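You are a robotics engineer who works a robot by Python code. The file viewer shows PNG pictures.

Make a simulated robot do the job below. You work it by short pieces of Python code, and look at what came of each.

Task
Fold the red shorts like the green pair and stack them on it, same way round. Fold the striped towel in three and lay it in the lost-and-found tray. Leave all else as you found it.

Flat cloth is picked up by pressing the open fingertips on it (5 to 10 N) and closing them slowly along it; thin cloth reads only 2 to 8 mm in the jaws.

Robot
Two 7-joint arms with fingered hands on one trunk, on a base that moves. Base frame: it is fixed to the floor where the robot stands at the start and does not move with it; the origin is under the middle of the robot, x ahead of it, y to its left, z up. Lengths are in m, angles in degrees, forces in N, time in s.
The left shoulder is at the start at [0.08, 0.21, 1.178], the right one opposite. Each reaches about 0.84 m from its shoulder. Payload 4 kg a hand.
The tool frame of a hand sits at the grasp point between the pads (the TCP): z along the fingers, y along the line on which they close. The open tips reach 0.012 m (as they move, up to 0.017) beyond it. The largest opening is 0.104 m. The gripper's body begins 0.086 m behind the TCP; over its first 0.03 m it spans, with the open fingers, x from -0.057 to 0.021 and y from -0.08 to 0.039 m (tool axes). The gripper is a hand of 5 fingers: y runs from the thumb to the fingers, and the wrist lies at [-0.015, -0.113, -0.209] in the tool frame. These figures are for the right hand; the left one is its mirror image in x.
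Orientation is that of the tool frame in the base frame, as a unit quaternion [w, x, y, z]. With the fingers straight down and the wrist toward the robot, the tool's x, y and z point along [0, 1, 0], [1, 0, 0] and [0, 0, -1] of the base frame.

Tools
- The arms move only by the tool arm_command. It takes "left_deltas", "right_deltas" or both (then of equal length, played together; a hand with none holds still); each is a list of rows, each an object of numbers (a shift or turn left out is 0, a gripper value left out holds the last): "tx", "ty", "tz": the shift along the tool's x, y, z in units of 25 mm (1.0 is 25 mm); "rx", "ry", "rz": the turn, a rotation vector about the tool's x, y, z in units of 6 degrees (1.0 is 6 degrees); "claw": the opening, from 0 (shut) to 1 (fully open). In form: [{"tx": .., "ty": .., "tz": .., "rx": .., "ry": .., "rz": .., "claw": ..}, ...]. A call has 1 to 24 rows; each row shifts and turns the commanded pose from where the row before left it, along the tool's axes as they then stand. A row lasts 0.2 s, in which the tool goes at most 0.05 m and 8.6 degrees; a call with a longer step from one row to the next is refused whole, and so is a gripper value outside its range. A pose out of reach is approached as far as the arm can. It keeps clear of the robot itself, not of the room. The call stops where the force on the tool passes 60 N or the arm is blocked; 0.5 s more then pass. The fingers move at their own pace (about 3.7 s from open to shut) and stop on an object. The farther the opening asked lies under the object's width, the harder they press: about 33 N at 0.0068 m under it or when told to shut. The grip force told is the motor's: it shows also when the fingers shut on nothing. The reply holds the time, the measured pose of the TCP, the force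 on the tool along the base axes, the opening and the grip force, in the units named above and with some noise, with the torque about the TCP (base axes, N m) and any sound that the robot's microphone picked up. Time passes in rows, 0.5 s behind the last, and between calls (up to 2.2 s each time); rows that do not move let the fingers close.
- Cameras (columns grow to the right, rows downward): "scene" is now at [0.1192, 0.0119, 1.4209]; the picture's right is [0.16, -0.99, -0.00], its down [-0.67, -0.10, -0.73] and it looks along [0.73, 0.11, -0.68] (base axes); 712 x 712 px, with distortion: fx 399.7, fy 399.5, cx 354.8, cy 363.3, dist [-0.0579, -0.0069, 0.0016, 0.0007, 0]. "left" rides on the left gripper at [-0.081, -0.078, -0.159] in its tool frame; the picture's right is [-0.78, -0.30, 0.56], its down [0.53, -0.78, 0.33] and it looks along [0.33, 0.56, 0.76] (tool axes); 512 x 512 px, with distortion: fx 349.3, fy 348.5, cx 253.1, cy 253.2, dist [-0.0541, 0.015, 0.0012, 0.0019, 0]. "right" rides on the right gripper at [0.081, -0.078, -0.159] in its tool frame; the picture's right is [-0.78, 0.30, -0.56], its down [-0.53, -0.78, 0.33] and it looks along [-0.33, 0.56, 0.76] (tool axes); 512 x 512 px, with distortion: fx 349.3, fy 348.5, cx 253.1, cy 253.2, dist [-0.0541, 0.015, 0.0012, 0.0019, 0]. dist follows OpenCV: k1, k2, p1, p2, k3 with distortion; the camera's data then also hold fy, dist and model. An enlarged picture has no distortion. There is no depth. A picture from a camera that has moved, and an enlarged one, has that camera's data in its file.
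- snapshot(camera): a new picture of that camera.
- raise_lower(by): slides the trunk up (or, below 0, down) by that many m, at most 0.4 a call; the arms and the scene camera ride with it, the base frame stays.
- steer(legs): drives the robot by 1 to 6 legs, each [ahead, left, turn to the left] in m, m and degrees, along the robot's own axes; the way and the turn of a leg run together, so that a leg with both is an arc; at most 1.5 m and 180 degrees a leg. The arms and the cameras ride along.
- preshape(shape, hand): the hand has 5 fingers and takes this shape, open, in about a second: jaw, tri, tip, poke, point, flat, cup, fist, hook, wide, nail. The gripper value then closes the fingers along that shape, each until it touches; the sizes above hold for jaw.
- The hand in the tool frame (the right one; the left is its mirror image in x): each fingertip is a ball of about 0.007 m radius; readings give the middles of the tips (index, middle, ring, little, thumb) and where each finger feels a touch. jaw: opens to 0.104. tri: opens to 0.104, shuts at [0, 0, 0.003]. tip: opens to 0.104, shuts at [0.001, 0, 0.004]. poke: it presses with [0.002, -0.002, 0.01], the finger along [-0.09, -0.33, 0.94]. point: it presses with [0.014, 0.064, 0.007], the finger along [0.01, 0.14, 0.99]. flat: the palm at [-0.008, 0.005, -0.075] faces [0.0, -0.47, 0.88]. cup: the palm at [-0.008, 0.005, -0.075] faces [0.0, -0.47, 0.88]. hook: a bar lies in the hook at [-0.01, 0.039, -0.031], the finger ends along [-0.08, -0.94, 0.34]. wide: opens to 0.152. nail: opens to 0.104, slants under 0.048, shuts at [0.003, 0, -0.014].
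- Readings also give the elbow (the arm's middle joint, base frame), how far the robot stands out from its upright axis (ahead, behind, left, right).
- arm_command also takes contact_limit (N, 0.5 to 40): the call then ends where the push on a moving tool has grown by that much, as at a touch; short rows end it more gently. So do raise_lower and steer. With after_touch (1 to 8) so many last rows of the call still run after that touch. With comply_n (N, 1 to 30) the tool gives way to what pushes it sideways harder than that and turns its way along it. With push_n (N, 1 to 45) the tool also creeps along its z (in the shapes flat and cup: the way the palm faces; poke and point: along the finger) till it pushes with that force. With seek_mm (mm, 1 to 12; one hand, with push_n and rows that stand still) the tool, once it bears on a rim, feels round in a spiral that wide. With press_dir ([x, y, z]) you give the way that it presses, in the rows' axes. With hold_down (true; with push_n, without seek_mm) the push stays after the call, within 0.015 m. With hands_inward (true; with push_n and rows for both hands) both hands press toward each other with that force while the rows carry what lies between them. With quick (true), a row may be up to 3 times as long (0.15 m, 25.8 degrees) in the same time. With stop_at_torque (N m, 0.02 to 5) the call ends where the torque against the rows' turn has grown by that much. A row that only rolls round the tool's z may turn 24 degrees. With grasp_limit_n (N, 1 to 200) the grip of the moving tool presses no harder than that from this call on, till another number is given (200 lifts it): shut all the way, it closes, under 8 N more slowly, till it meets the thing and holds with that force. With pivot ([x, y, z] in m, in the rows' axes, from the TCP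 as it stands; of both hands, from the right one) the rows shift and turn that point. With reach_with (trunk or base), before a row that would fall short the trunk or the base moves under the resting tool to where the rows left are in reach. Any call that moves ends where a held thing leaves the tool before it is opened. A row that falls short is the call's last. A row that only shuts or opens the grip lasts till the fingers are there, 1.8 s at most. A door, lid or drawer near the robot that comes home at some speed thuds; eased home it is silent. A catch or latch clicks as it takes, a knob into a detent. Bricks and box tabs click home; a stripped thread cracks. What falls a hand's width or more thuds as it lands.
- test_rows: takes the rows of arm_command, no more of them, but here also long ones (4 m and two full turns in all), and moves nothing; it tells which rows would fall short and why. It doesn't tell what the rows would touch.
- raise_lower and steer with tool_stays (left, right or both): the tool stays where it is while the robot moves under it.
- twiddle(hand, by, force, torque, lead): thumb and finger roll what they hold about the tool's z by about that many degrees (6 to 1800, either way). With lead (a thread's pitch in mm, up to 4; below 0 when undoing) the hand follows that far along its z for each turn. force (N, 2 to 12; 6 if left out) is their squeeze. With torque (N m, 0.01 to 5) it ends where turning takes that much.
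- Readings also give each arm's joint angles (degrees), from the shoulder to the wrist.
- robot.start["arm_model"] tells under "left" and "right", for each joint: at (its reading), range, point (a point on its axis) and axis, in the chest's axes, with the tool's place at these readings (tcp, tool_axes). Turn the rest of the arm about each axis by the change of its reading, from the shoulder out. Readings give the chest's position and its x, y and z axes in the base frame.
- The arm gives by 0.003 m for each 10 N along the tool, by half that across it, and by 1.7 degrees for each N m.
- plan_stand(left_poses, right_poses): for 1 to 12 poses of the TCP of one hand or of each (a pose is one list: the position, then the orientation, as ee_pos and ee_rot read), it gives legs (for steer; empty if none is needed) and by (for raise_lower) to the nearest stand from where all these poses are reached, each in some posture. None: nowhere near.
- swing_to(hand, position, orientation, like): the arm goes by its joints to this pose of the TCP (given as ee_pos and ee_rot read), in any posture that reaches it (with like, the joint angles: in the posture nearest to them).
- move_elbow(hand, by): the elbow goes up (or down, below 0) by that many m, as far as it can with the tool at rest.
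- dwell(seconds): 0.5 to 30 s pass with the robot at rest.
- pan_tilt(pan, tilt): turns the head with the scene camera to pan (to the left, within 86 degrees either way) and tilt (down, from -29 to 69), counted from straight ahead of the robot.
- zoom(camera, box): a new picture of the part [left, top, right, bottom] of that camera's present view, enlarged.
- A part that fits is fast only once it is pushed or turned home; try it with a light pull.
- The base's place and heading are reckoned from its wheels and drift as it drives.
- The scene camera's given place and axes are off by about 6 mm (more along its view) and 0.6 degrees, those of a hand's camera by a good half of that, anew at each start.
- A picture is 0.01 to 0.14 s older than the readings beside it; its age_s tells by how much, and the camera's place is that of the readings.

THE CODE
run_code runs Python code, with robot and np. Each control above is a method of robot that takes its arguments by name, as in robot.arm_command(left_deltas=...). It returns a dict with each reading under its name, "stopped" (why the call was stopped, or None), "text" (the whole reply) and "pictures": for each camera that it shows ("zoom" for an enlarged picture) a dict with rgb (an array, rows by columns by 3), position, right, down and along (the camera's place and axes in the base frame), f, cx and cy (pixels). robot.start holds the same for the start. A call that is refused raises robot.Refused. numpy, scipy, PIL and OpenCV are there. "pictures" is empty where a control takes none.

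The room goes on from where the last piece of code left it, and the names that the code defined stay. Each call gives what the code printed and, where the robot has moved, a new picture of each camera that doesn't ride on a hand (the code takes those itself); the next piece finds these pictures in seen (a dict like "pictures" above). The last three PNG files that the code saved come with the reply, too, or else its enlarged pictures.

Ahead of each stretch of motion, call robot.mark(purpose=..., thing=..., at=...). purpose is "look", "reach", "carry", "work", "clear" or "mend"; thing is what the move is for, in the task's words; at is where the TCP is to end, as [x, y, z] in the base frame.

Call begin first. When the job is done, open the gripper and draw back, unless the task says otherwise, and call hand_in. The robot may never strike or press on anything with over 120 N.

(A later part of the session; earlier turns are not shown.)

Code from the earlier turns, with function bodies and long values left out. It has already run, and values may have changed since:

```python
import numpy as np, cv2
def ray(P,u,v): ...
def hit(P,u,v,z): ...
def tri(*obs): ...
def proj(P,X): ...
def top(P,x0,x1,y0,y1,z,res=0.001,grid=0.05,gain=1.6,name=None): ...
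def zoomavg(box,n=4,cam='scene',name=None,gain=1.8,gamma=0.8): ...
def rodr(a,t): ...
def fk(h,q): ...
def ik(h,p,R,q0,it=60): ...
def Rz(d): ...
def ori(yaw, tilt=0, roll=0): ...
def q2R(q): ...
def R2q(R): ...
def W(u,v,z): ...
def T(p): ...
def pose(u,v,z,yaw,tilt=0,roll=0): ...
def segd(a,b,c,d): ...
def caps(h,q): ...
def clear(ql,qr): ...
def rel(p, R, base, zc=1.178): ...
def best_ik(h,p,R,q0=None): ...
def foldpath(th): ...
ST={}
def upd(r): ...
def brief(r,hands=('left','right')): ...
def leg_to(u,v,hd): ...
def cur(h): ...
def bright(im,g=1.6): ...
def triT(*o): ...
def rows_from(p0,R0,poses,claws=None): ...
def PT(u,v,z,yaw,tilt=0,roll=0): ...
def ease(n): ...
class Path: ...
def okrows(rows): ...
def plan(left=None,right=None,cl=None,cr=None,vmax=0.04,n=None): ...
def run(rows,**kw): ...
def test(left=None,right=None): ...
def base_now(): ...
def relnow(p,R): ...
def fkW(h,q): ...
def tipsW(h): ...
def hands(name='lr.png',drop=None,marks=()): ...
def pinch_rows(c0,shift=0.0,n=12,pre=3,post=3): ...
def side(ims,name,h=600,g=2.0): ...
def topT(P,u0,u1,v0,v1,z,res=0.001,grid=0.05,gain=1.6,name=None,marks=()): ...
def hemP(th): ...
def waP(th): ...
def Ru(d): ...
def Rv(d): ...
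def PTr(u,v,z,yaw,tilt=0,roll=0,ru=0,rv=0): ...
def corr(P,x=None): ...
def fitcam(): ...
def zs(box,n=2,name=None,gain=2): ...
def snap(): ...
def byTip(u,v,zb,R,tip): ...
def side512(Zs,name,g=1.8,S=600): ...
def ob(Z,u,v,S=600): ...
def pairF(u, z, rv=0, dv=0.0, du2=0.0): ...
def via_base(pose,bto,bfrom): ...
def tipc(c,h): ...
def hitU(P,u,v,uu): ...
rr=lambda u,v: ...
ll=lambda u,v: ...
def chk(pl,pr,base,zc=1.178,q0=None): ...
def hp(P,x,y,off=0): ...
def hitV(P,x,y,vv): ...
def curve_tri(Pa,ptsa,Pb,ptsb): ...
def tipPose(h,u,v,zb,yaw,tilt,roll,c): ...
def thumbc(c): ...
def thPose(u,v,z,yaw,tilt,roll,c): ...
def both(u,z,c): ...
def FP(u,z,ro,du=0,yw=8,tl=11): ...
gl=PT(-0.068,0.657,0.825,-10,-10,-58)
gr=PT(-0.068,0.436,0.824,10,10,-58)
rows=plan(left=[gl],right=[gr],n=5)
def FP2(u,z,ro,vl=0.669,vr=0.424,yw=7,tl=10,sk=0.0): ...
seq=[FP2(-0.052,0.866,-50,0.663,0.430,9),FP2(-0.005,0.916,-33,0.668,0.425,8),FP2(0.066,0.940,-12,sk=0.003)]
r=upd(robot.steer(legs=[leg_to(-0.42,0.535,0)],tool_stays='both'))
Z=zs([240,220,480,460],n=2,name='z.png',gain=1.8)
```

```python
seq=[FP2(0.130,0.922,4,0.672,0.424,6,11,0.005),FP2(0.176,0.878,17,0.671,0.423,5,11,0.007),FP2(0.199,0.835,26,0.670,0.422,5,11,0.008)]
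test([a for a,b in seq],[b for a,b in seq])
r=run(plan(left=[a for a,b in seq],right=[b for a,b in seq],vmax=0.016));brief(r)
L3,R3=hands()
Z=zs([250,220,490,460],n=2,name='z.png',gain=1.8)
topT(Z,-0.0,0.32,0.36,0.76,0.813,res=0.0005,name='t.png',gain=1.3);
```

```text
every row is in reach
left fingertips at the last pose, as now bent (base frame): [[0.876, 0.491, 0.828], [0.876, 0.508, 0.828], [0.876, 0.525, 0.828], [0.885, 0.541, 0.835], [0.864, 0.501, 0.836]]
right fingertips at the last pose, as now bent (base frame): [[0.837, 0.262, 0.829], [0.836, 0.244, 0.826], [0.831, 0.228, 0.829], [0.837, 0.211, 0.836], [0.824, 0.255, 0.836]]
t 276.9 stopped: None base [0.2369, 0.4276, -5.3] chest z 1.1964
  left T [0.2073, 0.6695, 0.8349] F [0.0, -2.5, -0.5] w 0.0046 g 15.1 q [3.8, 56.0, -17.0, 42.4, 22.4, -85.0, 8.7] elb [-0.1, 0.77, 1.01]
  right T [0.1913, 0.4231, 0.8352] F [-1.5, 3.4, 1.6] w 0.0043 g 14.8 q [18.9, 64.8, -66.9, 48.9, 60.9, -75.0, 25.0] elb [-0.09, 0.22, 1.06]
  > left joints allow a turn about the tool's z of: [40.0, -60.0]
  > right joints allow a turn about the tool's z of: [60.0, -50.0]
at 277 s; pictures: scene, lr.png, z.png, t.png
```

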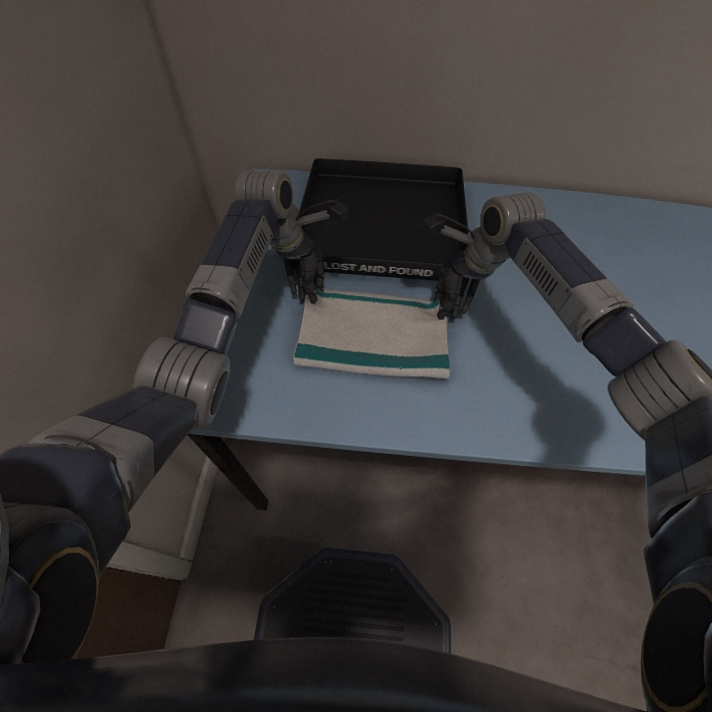

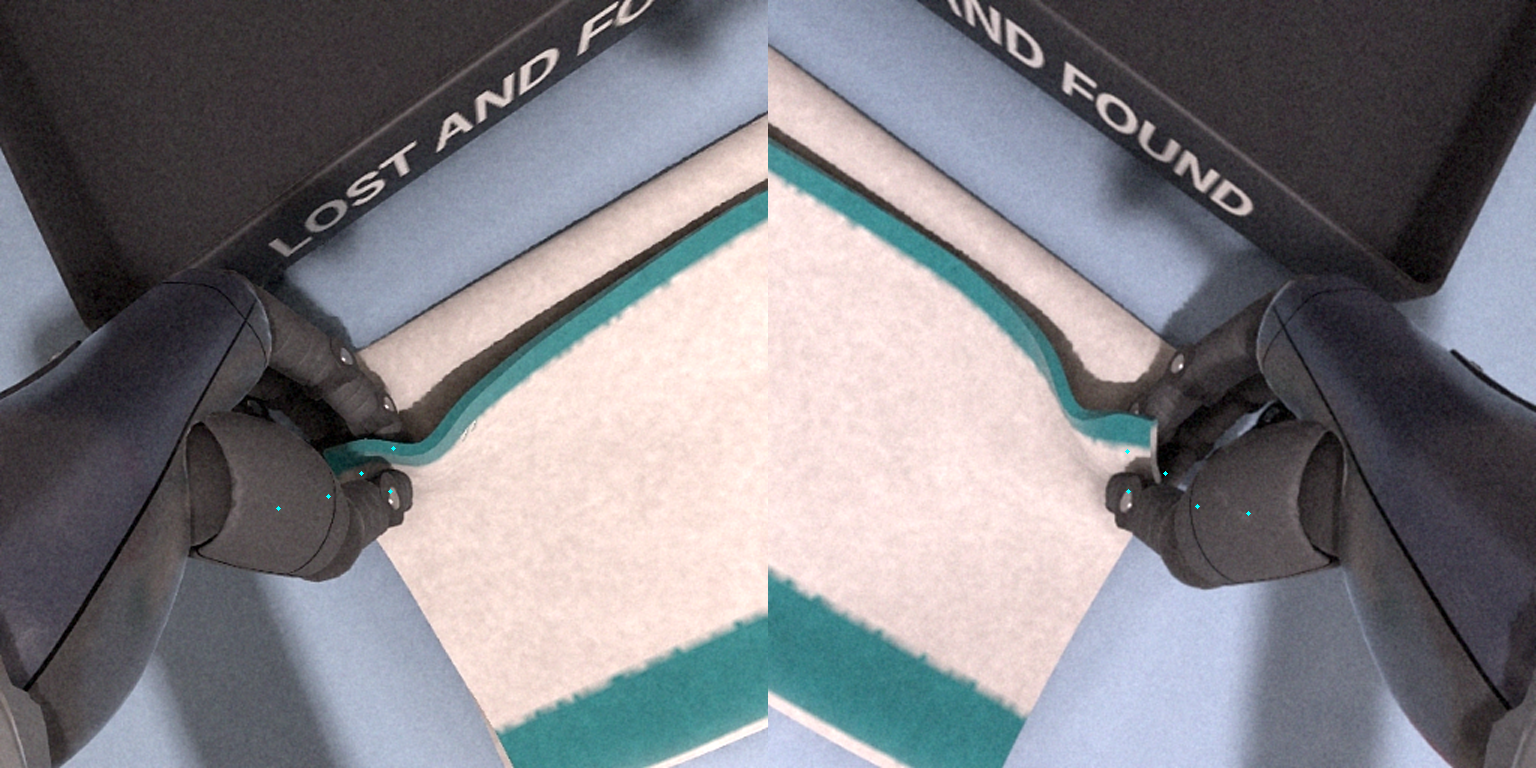

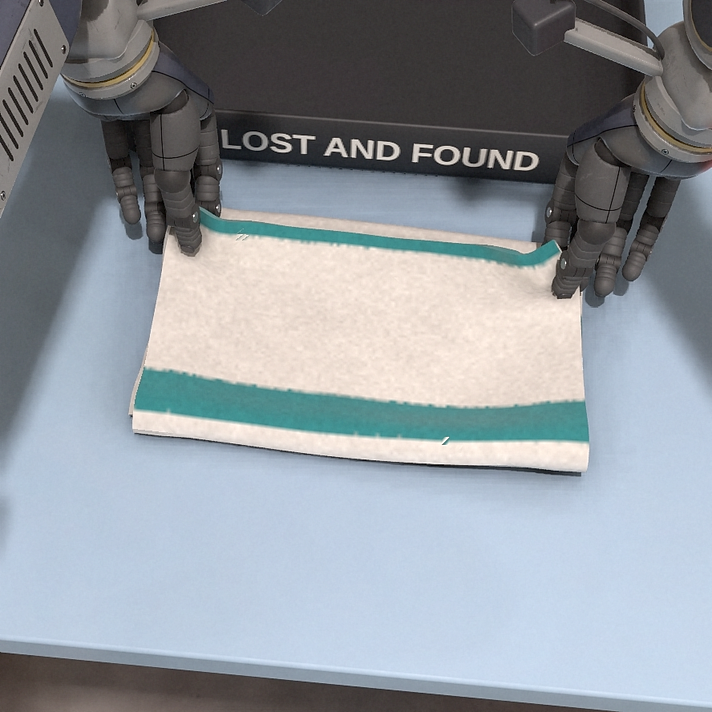

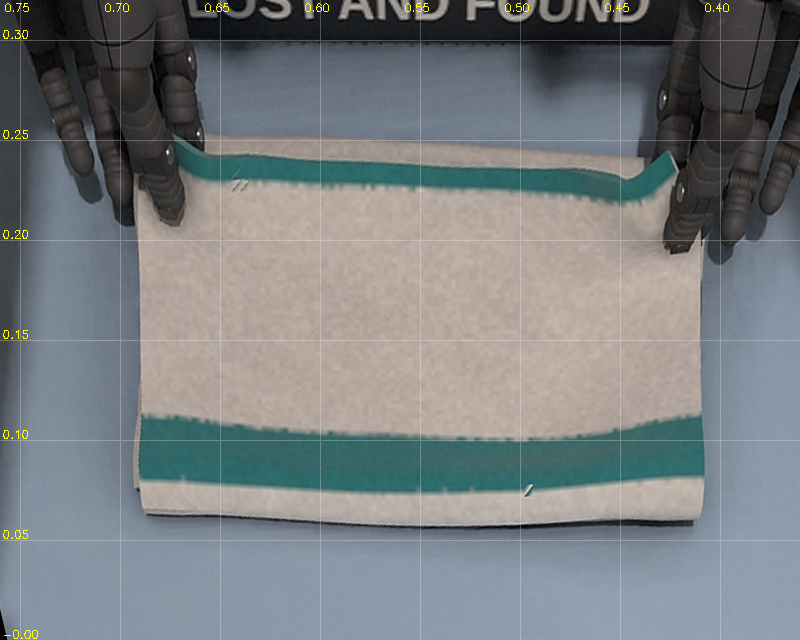

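```python
Lq=[PT(0.209,0.669,0.843,-6,-9,17),PT(0.203,0.660,0.852,-7,-6,7),PT(0.198,0.652,0.850,-8,-5,2)]
Rq=[PT(0.194,0.423,0.843,4,9,17),PT(0.190,0.432,0.852,3,6,7),PT(0.187,0.440,0.850,2,5,2)]
q=(np.array(ST['left_joint angles']),np.array(ST['right_joint angles']))
for a,b in zip(Lq,Rq):q=chk(a,b,base_now(),1.197,q)
robot.mark(purpose="clear",thing="striped towel",at=list(map(float,Rq[-1][0])))
rows=plan(left=Lq,right=Rq,cl=0.76,cr=0.76,n=14)
for h in rows:rows[h]=[{'claw':0.76}]*2+rows[h]
r=run(rows);brief(r)
L3,R3=hands(drop=0.812)
Z=zs([250,220,490,460],n=2,name='z.png',gain=1.8)
topT(Z,-0.0,0.32,0.36,0.76,0.813,res=0.0005,name='t.png',gain=1.3);
```

```text
L [5.0, 51.0, -19.0, 53.0, 21.0, -81.0, 8.0] 0.0  R [24.0, 63.0, -70.0, 58.0, 54.0, -70.0, 30.0] 0.0 clear [0.091 0.187]
 L [7.0, 43.0, -22.0, 67.0, 16.0, -77.0, 10.0] 0.0  R [28.0, 60.0, -74.0, 71.0, 43.0, -66.0, 40.0] 0.0 clear [0.061 0.164]
 L [7.0, 38.0, -23.0, 73.0, 14.0, -73.0, 10.0] 0.0  R [30.0, 57.0, -77.0, 76.0, 35.0, -64.0, 46.0] 0.0 clear [0.042 0.15 ]
t 281.2 stopped: None base [0.2369, 0.4276, -5.3] chest z 1.1978
  left T [0.1982, 0.6531, 0.8494] F [2.3, 0.0, -0.8] w 0.081 g 0.0 q [6.9, 36.6, -21.4, 74.8, 12.9, -73.7, 9.0] elb [-0.17, 0.78, 0.95]
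  right T [0.187, 0.4393, 0.8498] F [0.0, 1.0, 1.9] w 0.0813 g 0.1 q [29.8, 57.7, -77.8, 77.5, 34.9, -64.9, 46.8] elb [-0.13, 0.19, 1.03]
  > left joints allow a turn about the tool's z of: [90.0, -110.0]
  > right joints allow a turn about the tool's z of: [100.0, -100.0]
at 281 s; pictures: scene, lr.png, z.png, t.png
```

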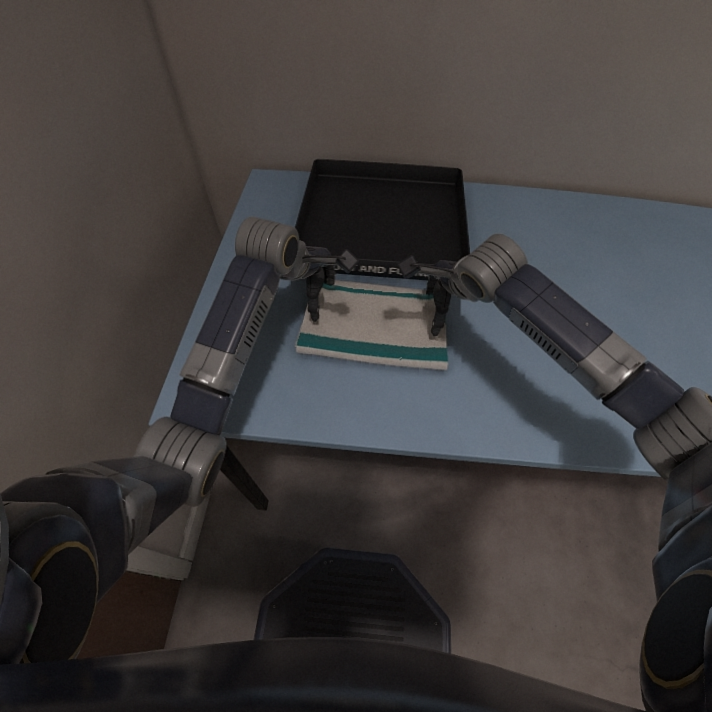

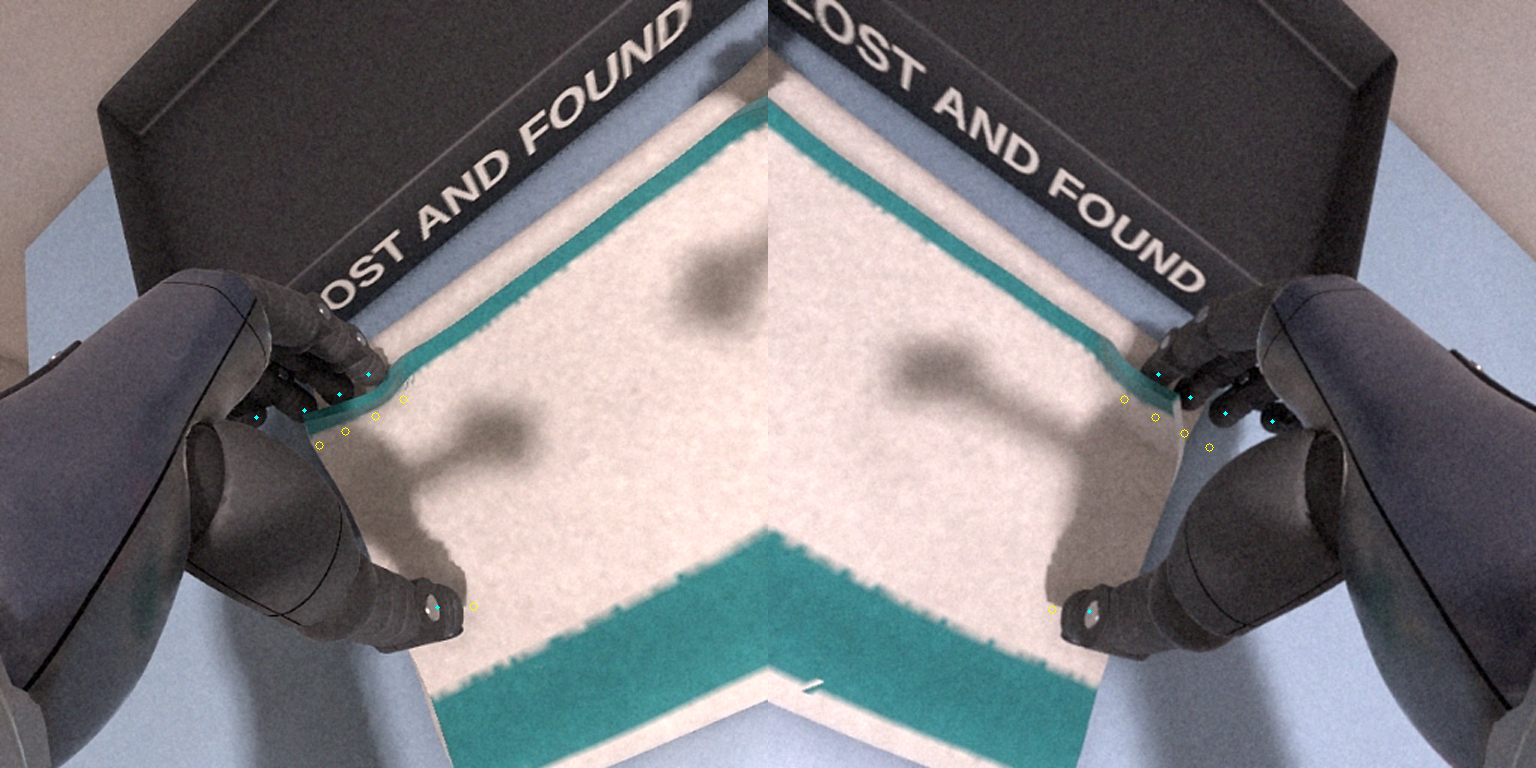

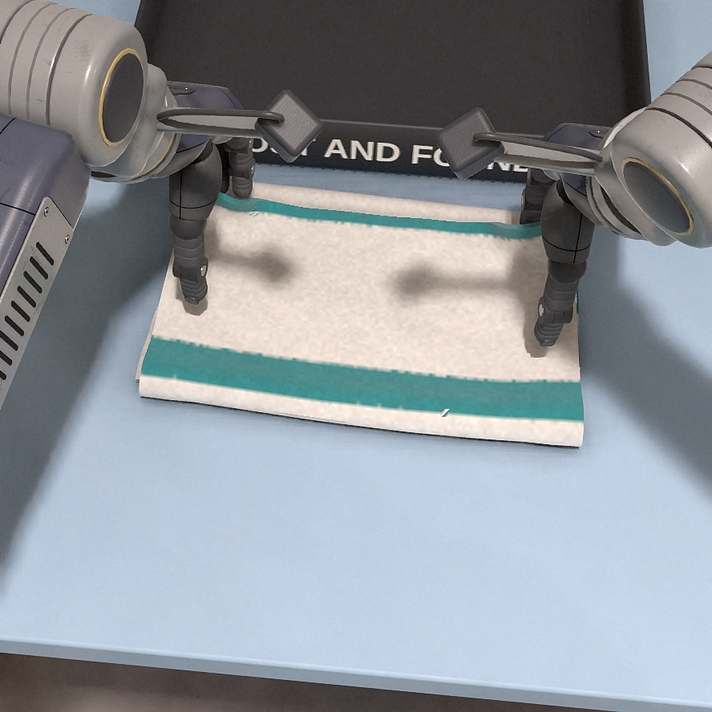

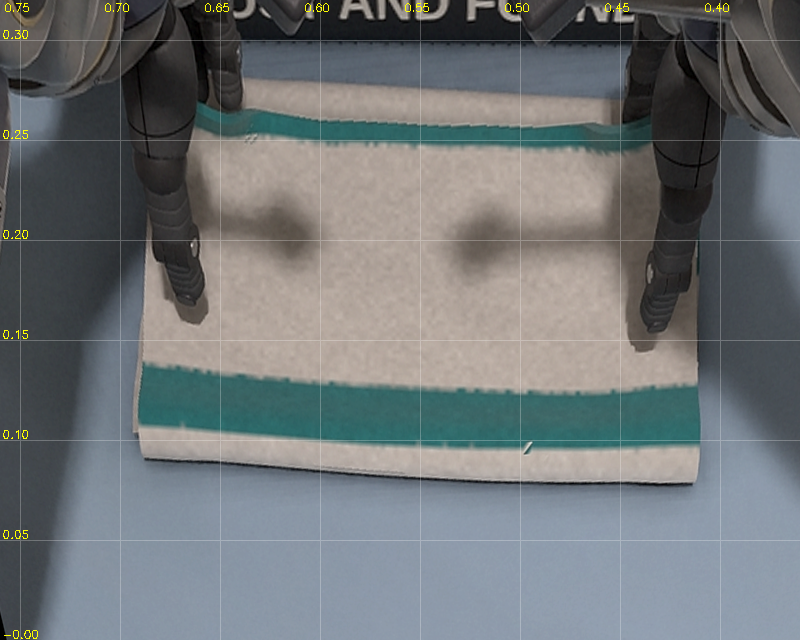

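```python
ZL=zoomavg([200,90,420,310],n=2,cam='left',name='zl.png',gain=1.3)
ZR=zoomavg([90,90,310,310],n=2,cam='right',name='zr.png',gain=1.3)
print('mark',triT((Z,445,413),hp(R3,812,686,768)))
print('teal mark L',triT((Z,254,214),hp(L3,408,383)))
print('tray rim L',[T(hit(*hp(L3,x,y),0.86)).round(4).tolist() for x,y in[(330,268),(450,178),(600,62)]])
print('tray rim R',[T(hit(*hp(R3,x,y,768),0.86)).round(4).tolist() for x,y in[(1220,268),(1050,140),(900,40)]])
print('tray foot L',[T(hit(*hp(L3,x,y),0.80)).round(4).tolist() for x,y in[(400,288),(550,170),(680,68)]])
print('tray foot R',[T(hit(*hp(R3,x,y,768),0.80)).round(4).tolist() for x,y in[(1180,312),(1000,180),(850,68)]])
print('fold L',[T(hit(*hp(L3,x,y),0.809)).round(4).tolist() for x,y in[(400,320),(550,207),(700,100)]])
print('fold R',[T(hit(*hp(R3,x,y,768),0.809)).round(4).tolist() for x,y in[(1130,322),(1000,222),(850,112)]])
print(np.round([T(t) for t in tipsW('left')],4));print(np.round([T(t) for t in tipsW('right')],4))
```

```text
mark ([0.0899, 0.4977, 0.822], [0.0009, 0.0009])
teal mark L ([0.2426, 0.6332, 0.8214], [0.0001, 0.0001])
tray rim L [[0.2906, 0.6281, 0.86], [0.285, 0.5651, 0.86], [0.2812, 0.494, 0.86]]
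tray rim R [[0.2903, 0.4455, 0.86], [0.2908, 0.5362, 0.86], [0.2862, 0.6022, 0.86]]
tray foot L [[0.3082, 0.613, 0.8], [0.3061, 0.5155, 0.8], [0.3047, 0.4387, 0.8]]
tray foot R [[0.3081, 0.4356, 0.8], [0.3109, 0.5543, 0.8], [0.3146, 0.6421, 0.8]]
fold L [[0.2836, 0.6218, 0.809], [0.2802, 0.5321, 0.809], [0.2749, 0.454, 0.809]]
fold R [[0.2751, 0.4605, 0.809], [0.2808, 0.5395, 0.809], [0.2844, 0.6207, 0.809]]
[[0.2437 0.6412 0.8445]
 [0.2456 0.657  0.8438]
 [0.249  0.674  0.8459]
 [0.2519 0.6894 0.8591]
 [0.1513 0.6595 0.8476]]
[[0.2336 0.4473 0.8444]
 [0.2342 0.4295 0.8426]
 [0.2354 0.4125 0.8458]
 [0.2364 0.3974 0.8585]
 [0.1389 0.4378 0.8485]]
at 281 s; pictures: zl.png, zr.png
```

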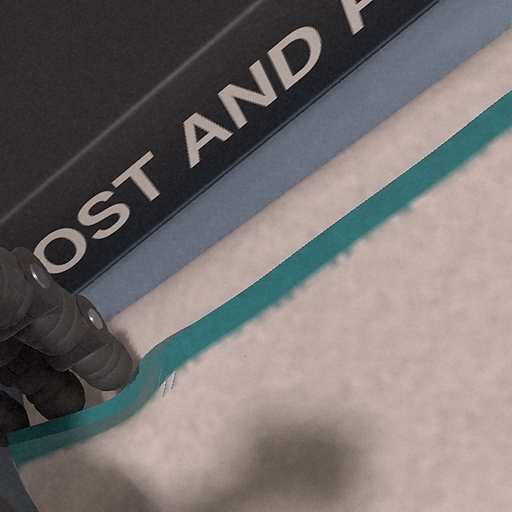

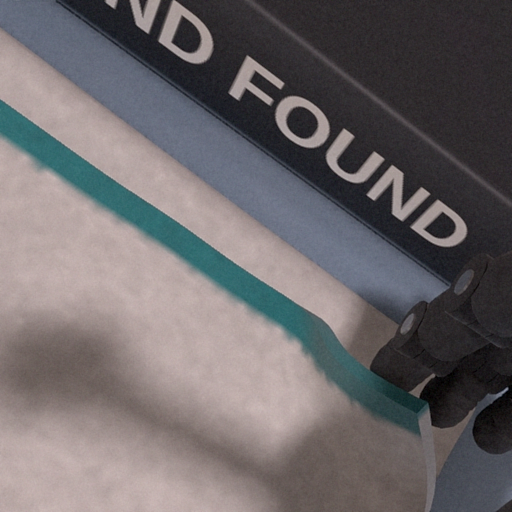

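```python
print([T(hit(ZL,x,y,0.86)).round(4).tolist() for x,y in[(0,218),(130,107),(255,2)]])
print([T(hit(ZR,x,y,0.86)).round(4).tolist() for x,y in[(250,2),(380,107),(508,208)]])
print([T(hit(ZL,x,y,0.808)).round(4).tolist() for x,y in[(110,318),(300,180),(510,28)]])
print([T(hit(ZR,x,y,0.808)).round(4).tolist() for x,y in[(0,27),(200,178),(380,312)]])
print('teal',[T(hit(ZL,x,y,0.82)).round(4).tolist() for x,y in[(200,318),(350,207),(510,92)]],[T(hit(ZR,x,y,0.82)).round(4).tolist() for x,y in[(0,101),(150,203),(300,310)]])
p,R=cur('left')
for nm,a,b in [('DIP hub',(95,318),None)]:pass
```

```text
[[0.3013, 0.6417, 0.86], [0.3005, 0.5917, 0.86], [0.2993, 0.5479, 0.86]]
[[0.2986, 0.5339, 0.86], [0.2969, 0.4889, 0.86], [0.2958, 0.4405, 0.86]]
[[0.2868, 0.6399, 0.808], [0.2818, 0.5635, 0.808], [0.2767, 0.4901, 0.808]]
[[0.2831, 0.5929, 0.808], [0.279, 0.5216, 0.808], [0.2755, 0.4492, 0.808]]
teal [[0.2553, 0.6138, 0.82], [0.2533, 0.5605, 0.82], [0.2506, 0.5098, 0.82]] [[0.2523, 0.5742, 0.82], [0.2518, 0.5276, 0.82], [0.2498, 0.475, 0.82]]
at 281 s; pictures: none, as the robot has not moved
```

```python
Lq=[PT(0.214,0.652,0.847,-7,-5,2),PT(0.2215,0.652,0.831,-6,-5,2)]
Rq=[PT(0.204,0.442,0.847,2,5,2),PT(0.2125,0.443,0.831,1,5,2)]
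robot.mark(purpose="reach",thing="striped towel",at=list(map(float,W(0.2125,0.443,0.822))))
r=run(plan(left=Lq,right=Rq,n=6));brief(r)
r=upd(robot.arm_command(left_deltas=[{}]*7,right_deltas=[{}]*7,push_n=8));brief(r)
print(np.round([T(t) for t in tipsW('left')],4));print(np.round([T(t) for t in tipsW('right')],4))
L3,R3=hands()
```

```text
t 283.3 stopped: None base [0.237, 0.4276, -5.3] chest z 1.1978
  left T [0.221, 0.6513, 0.8312] F [-0.9, -1.1, 1.2] w 0.081 g 0.0 q [5.5, 39.1, -20.8, 66.9, 13.0, -68.3, 9.8] elb [-0.16, 0.77, 0.95]
  right T [0.2122, 0.4437, 0.831] F [0.3, 2.2, -0.9] w 0.0813 g 0.1 q [25.4, 57.6, -76.3, 69.3, 34.4, -60.3, 45.9] elb [-0.12, 0.2, 1.03]
  > left joints allow a turn about the tool's z of: [80.0, -90.0]
  > right joints allow a turn about the tool's z of: [90.0, -90.0]
t 285.2 stopped: None base [0.237, 0.4276, -5.3] chest z 1.1979
  left T [0.2217, 0.6498, 0.82] F [0.3, 0.1, 3.8] w 0.0629 g 1.1 q [5.2, 38.5, -20.9, 65.4, 12.7, -66.0, 9.7] elb [-0.16, 0.77, 0.95]
  right T [0.2125, 0.4455, 0.8201] F [-1.2, 2.1, 7.9] w 0.0618 g 1.9 q [24.9, 56.4, -76.5, 67.9, 33.3, -58.6, 46.0] elb [-0.12, 0.21, 1.03]
  > left_mean force: [-0.34, -0.21, 2.33]
  > right_mean force: [-1.4, 2.21, 4.73]
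  > left joints allow a turn about the tool's z of: [80.0, -90.0]
  > right joints allow a turn about the tool's z of: [90.0, -90.0]
[[0.258  0.6394 0.8156]
 [0.2619 0.6559 0.8142]
 [0.2592 0.6739 0.8161]
 [0.2616 0.6884 0.8273]
 [0.1838 0.6539 0.8179]]
[[0.25   0.4523 0.8158]
 [0.2529 0.4359 0.8135]
 [0.2473 0.4202 0.8165]
 [0.2471 0.4034 0.8281]
 [0.175  0.4457 0.818 ]]
at 285 s; pictures: scene, lr.png
```

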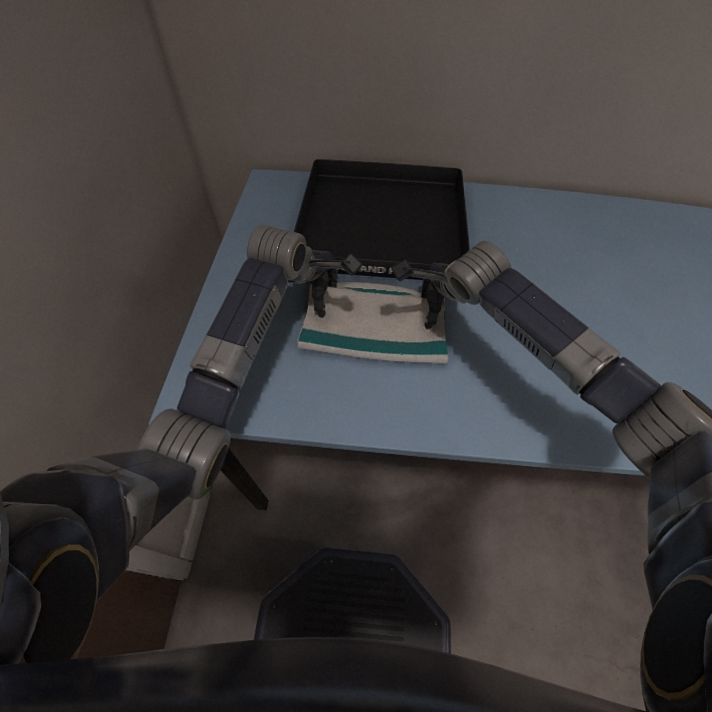

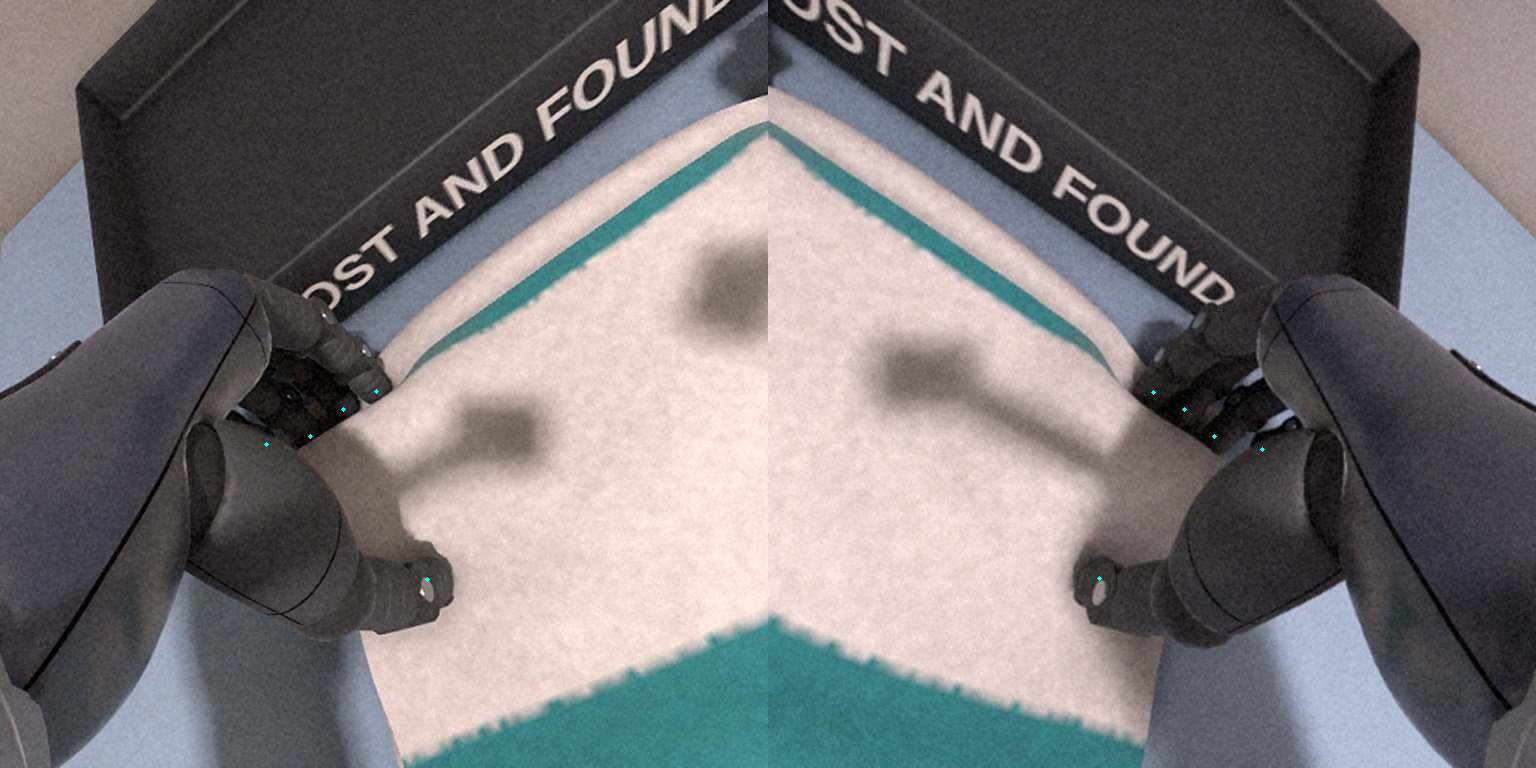

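```python
cl=[{'claw':float(c)} for c in np.linspace(0.62,0.0,17)]+[{'claw':0.0}]*2
r=upd(robot.arm_command(left_deltas=cl,right_deltas=cl,push_n=8,grasp_limit_n=20));brief(r)
print(np.round([T(t) for t in tipsW('left')],4));print(np.round([T(t) for t in tipsW('right')],4))
L3,R3=hands()
Z=zs([270,230,470,430],n=2,name='z.png',gain=1.8)
```

```text
t 294.8 stopped: None base [0.237, 0.4276, -5.3] chest z 1.1979
  left T [0.2216, 0.6492, 0.818] F [1.3, -1.5, 8.4] w 0.0181 g 19.7 q [5.1, 38.3, -20.8, 65.0, 12.7, -65.2, 9.5] elb [-0.16, 0.77, 0.95]
  right T [0.2124, 0.4462, 0.8191] F [0.0, 1.3, 8.6] w 0.0127 g 20.3 q [24.6, 56.2, -76.3, 67.5, 33.1, -58.2, 45.8] elb [-0.12, 0.21, 1.03]
  > left_mean force: [0.92, -0.89, 7.76]
  > right_mean force: [-1.36, 2.68, 7.96]
  > left joints allow a turn about the tool's z of: [80.0, -90.0]
  > right joints allow a turn about the tool's z of: [90.0, -90.0]
[[0.2364 0.6413 0.8137]
 [0.2401 0.6576 0.8136]
 [0.2393 0.6758 0.8139]
 [0.2407 0.6913 0.8255]
 [0.2112 0.6499 0.8174]]
[[0.2262 0.4528 0.8153]
 [0.2267 0.436  0.8156]
 [0.2247 0.4192 0.8145]
 [0.2238 0.4026 0.8281]
 [0.2023 0.4468 0.8165]]
at 295 s; pictures: scene, lr.png, z.png
```

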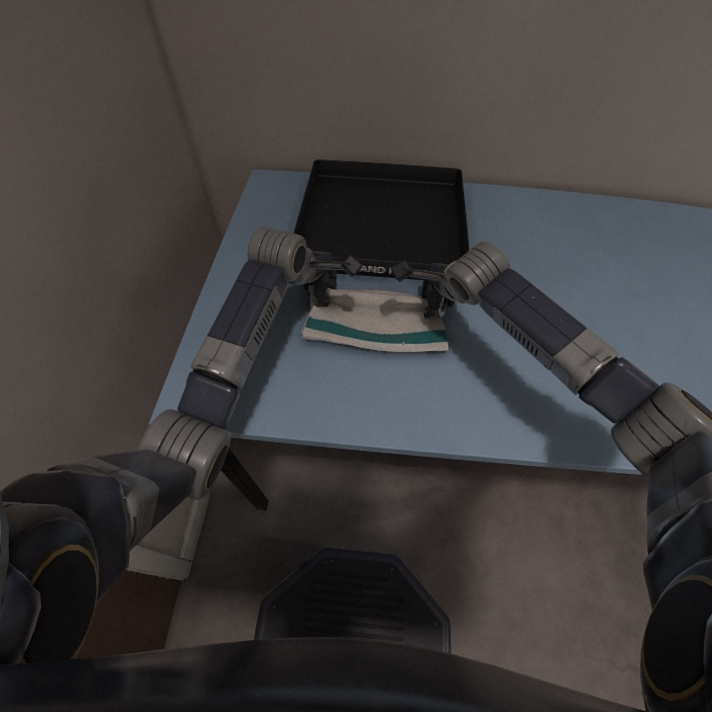

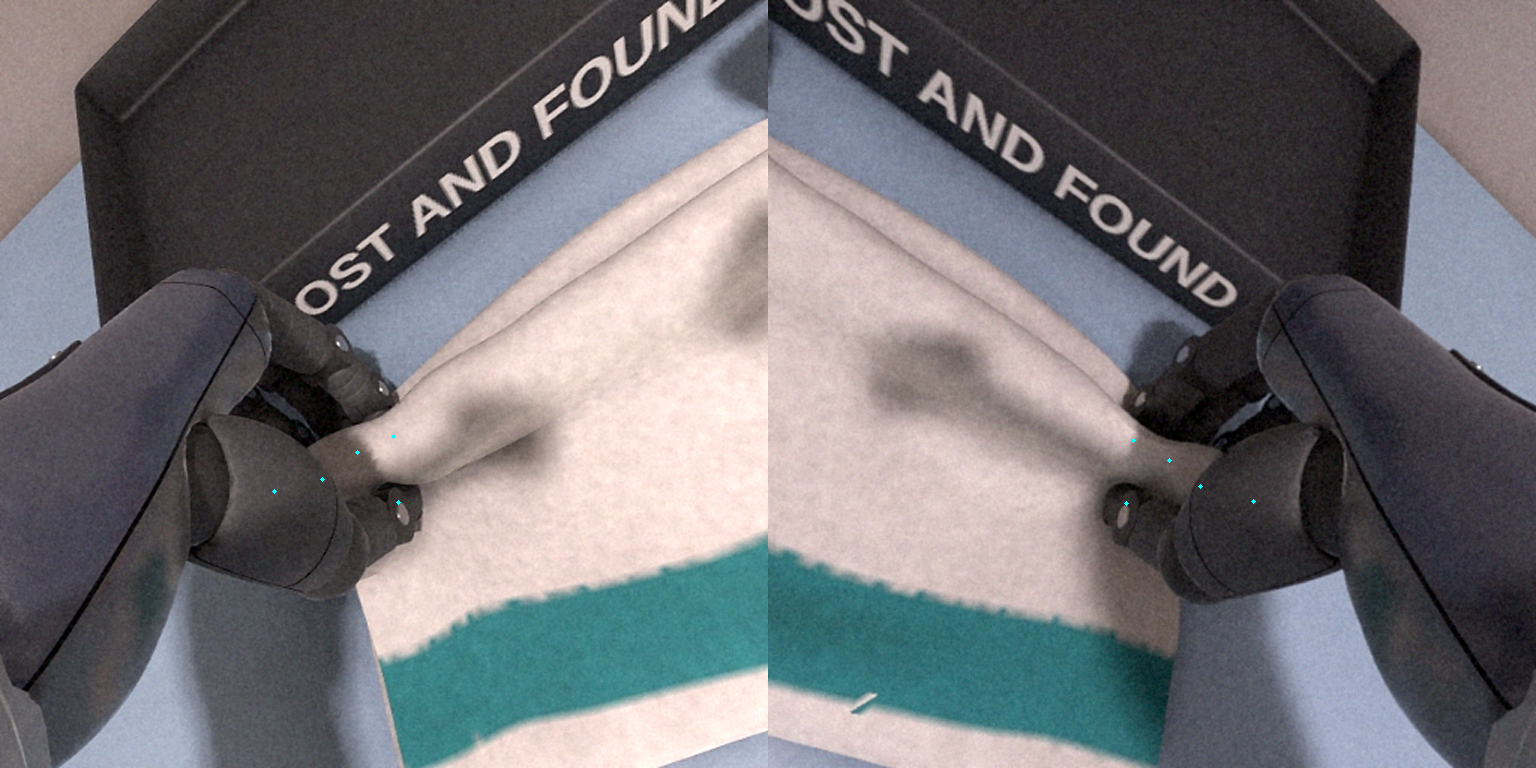

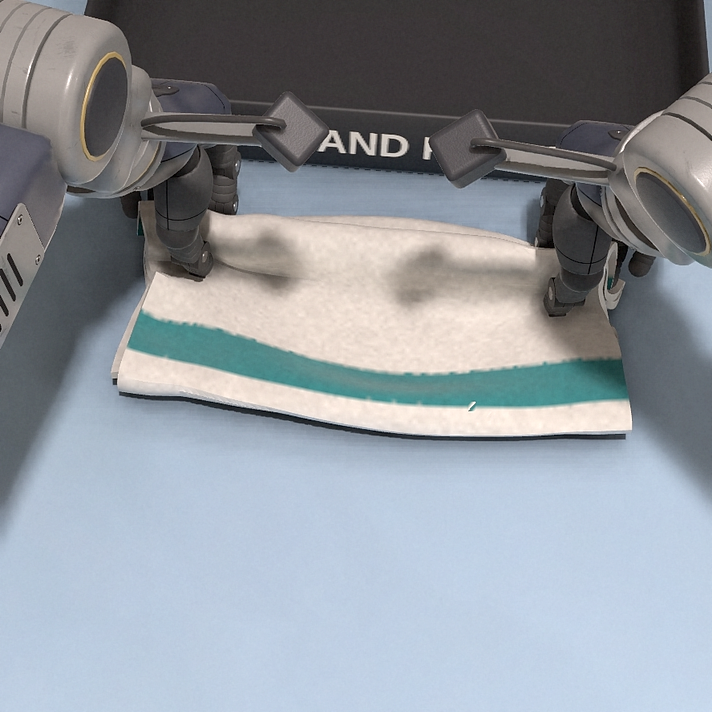

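```python
Lq=[PT(0.219,0.650,0.86,-6,-5,1),PT(0.205,0.653,0.925,-7,-5,-3)]
Rq=[PT(0.210,0.446,0.86,1,5,1),PT(0.200,0.443,0.925,3,5,-3)]
robot.mark(purpose="carry",thing="striped towel",at=list(map(float,W(0.455,0.443,0.84))))
r=run(plan(left=Lq,right=Rq,vmax=0.012));brief(r)
L3,R3=hands()
Z=zs([260,220,480,440],n=2,name='z.png',gain=1.8)
```

```text
t 297.5 stopped: None base [0.237, 0.4276, -5.3] chest z 1.1961
  left T [0.2049, 0.6526, 0.9185] F [0.9, -2.4, -2.7] w 0.0146 g 19.6 q [6.3, 40.5, -19.7, 81.9, 12.3, -80.0, 10.8] elb [-0.16, 0.78, 0.96]
  right T [0.2006, 0.4422, 0.9203] F [0.1, 1.8, -2.6] w 0.0076 g 19.9 q [29.3, 62.5, -72.3, 82.6, 35.7, -70.1, 46.4] elb [-0.11, 0.18, 1.05]
  > left joints allow a turn about the tool's z of: [110.0, -120.0]
  > right joints allow a turn about the tool's z of: [120.0, -110.0]
at 298 s; pictures: scene, lr.png, z.png
```

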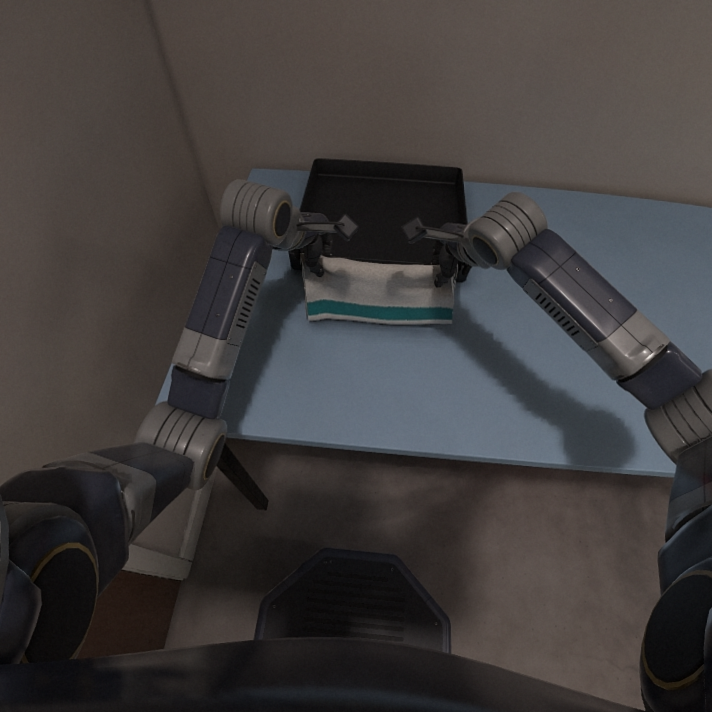

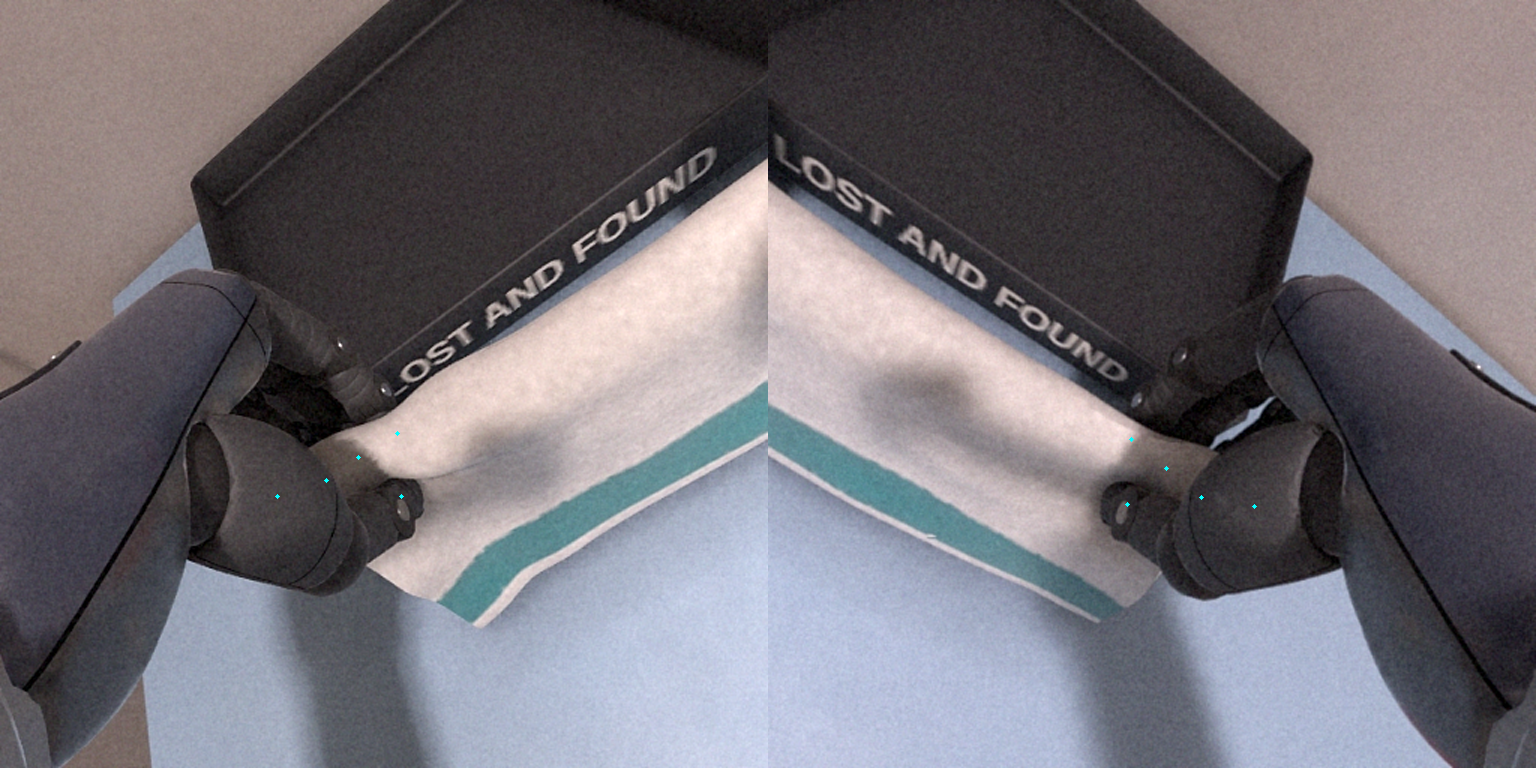

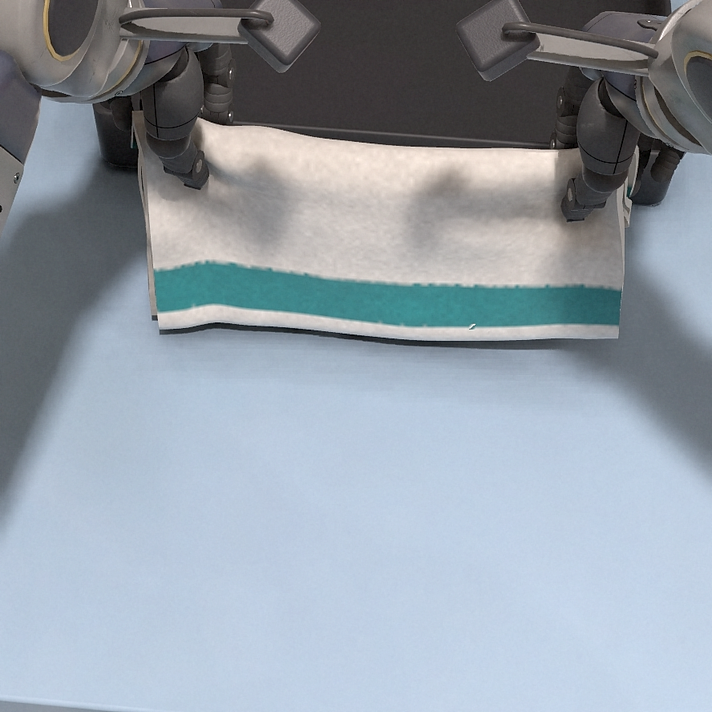

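```python
ZA=zs([420,255,490,330],n=4,name='za.png',gain=2.2)
ZB=zs([280,245,355,325],n=4,name='zb.png',gain=2.2)
print(np.round(ST['left_fingertips'],4),np.round(ST['right_fingertips'],4))
print('mark',triT((Z,472,327),hp(R3,931,537,768)))
print('corner R',triT((Z,619,338),hp(R3,1098,621,768)),'corner L',triT((Z,160,330),hp(L3,481,627)))
```

```text
[[-0.0078  0.0158  0.0045]
 [ 0.0114  0.0158  0.004 ]
 [ 0.0271  0.0132  0.0016]
 [ 0.042   0.0113 -0.0119]
 [-0.0019 -0.0087  0.0016]] [[ 0.0071  0.0143  0.0049]
 [-0.0107  0.0114  0.004 ]
 [-0.0277  0.007   0.0006]
 [-0.0432  0.0084 -0.0129]
 [ 0.0006 -0.01    0.0029]]
mark ([0.1685, 0.4902, 0.834], [0.0007, 0.0007])
corner R ([0.1697, 0.4031, 0.8325], [0.0003, 0.0003]) corner L ([0.1659, 0.6772, 0.8136], [0.0012, 0.0012])
at 298 s; pictures: za.png, zb.png
```

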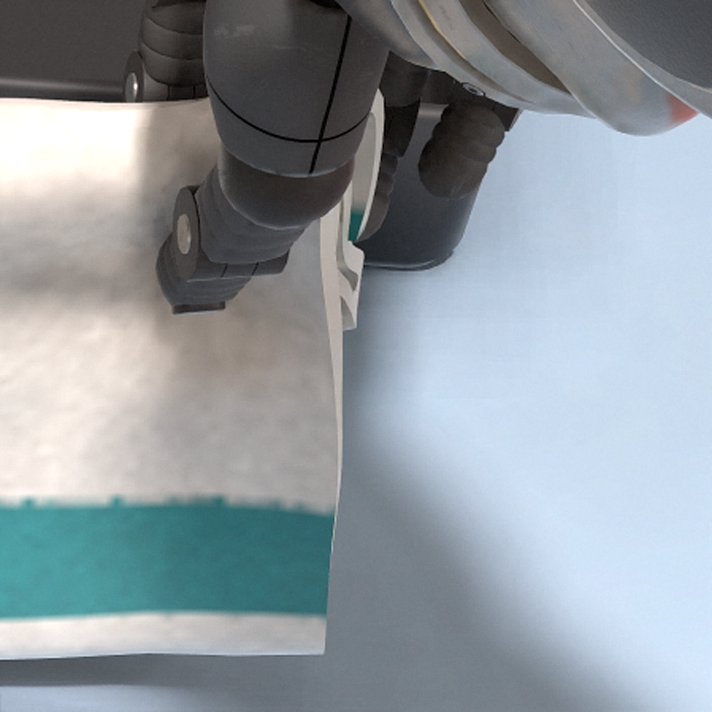

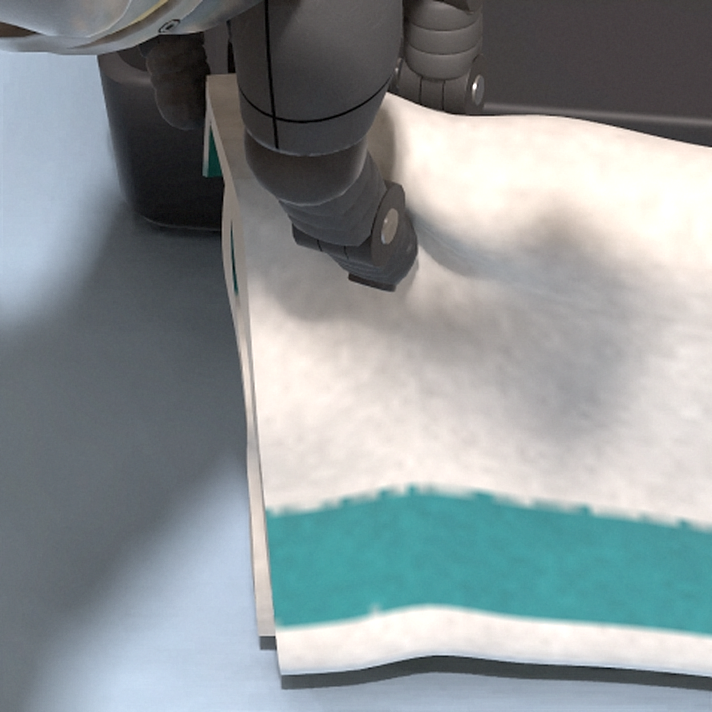

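```python
print(hitV(ZA,352,328,0.402).round(3),hitV(ZA,360,255,0.402).round(3),hitV(ZA,355,238,0.405).round(3),hitV(ZA,380,95,0.405).round(3),hitV(ZB,207,175,0.683).round(3),hitV(ZB,210,77,0.683).round(3))
Lq=[PT(0.212,0.654,0.975,-7,-5,-5),PT(0.262,0.657,1.012,-7,-5,-8)]
Rq=[PT(0.210,0.444,0.975,3,5,-5),PT(0.262,0.447,1.012,3,5,-8)]
r=run(plan(left=Lq,right=Rq,vmax=0.02));brief(r)
if not r['stopped']:
    r=upd(robot.steer(legs=[leg_to(-0.285,0.541,0)]));brief(r);print(base_now())
L3,R3=hands()
S=snap();topT(S,0.25,0.72,0.30,0.80,0.86,res=0.0007,name='t.png');
```

```text
[0.229 0.402 0.862] [0.24  0.402 0.872] [0.236 0.405 0.881] [0.25  0.405 0.906] [0.191 0.683 0.938] [0.203 0.683 0.951]
t 300.3 stopped: None base [0.2369, 0.4276, -5.3] chest z 1.1971
  left T [0.2617, 0.6569, 1.0117] F [-0.4, -1.6, -1.4] w 0.0143 g 20.4 q [4.7, 55.8, -16.8, 72.7, 15.3, -81.3, 9.0] elb [-0.1, 0.77, 1.01]
  right T [0.2611, 0.4469, 1.0128] F [-0.3, 2.9, -0.3] w 0.0076 g 19.9 q [23.1, 74.1, -65.8, 73.0, 41.4, -69.2, 41.7] elb [-0.08, 0.2, 1.11]
  > left joints allow a turn about the tool's z of: [90.0, -100.0]
  > right joints allow a turn about the tool's z of: [90.0, -90.0]
t 302.4 stopped: None base [0.3727, 0.4128, -5.4] chest z 1.1971
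  left T [0.3944, 0.657, 1.012] F [-0.8, -2.0, -3.1] w 0.0143 g 20.2 q [4.8, 55.7, -16.9, 72.9, 15.3, -81.1, 8.9] elb [0.03, 0.77, 1.01]
  right T [0.3931, 0.4467, 1.0123] F [-2.3, 2.8, 0.2] w 0.0076 g 20.0 q [23.1, 74.1, -65.8, 73.0, 41.3, -69.1, 41.8] elb [0.05, 0.2, 1.11]
(np.float64(-0.27926392991674165), np.float64(0.5388077926751406), -0.10000000000000053)
at 303 s; pictures: scene, lr.png, t.png
```

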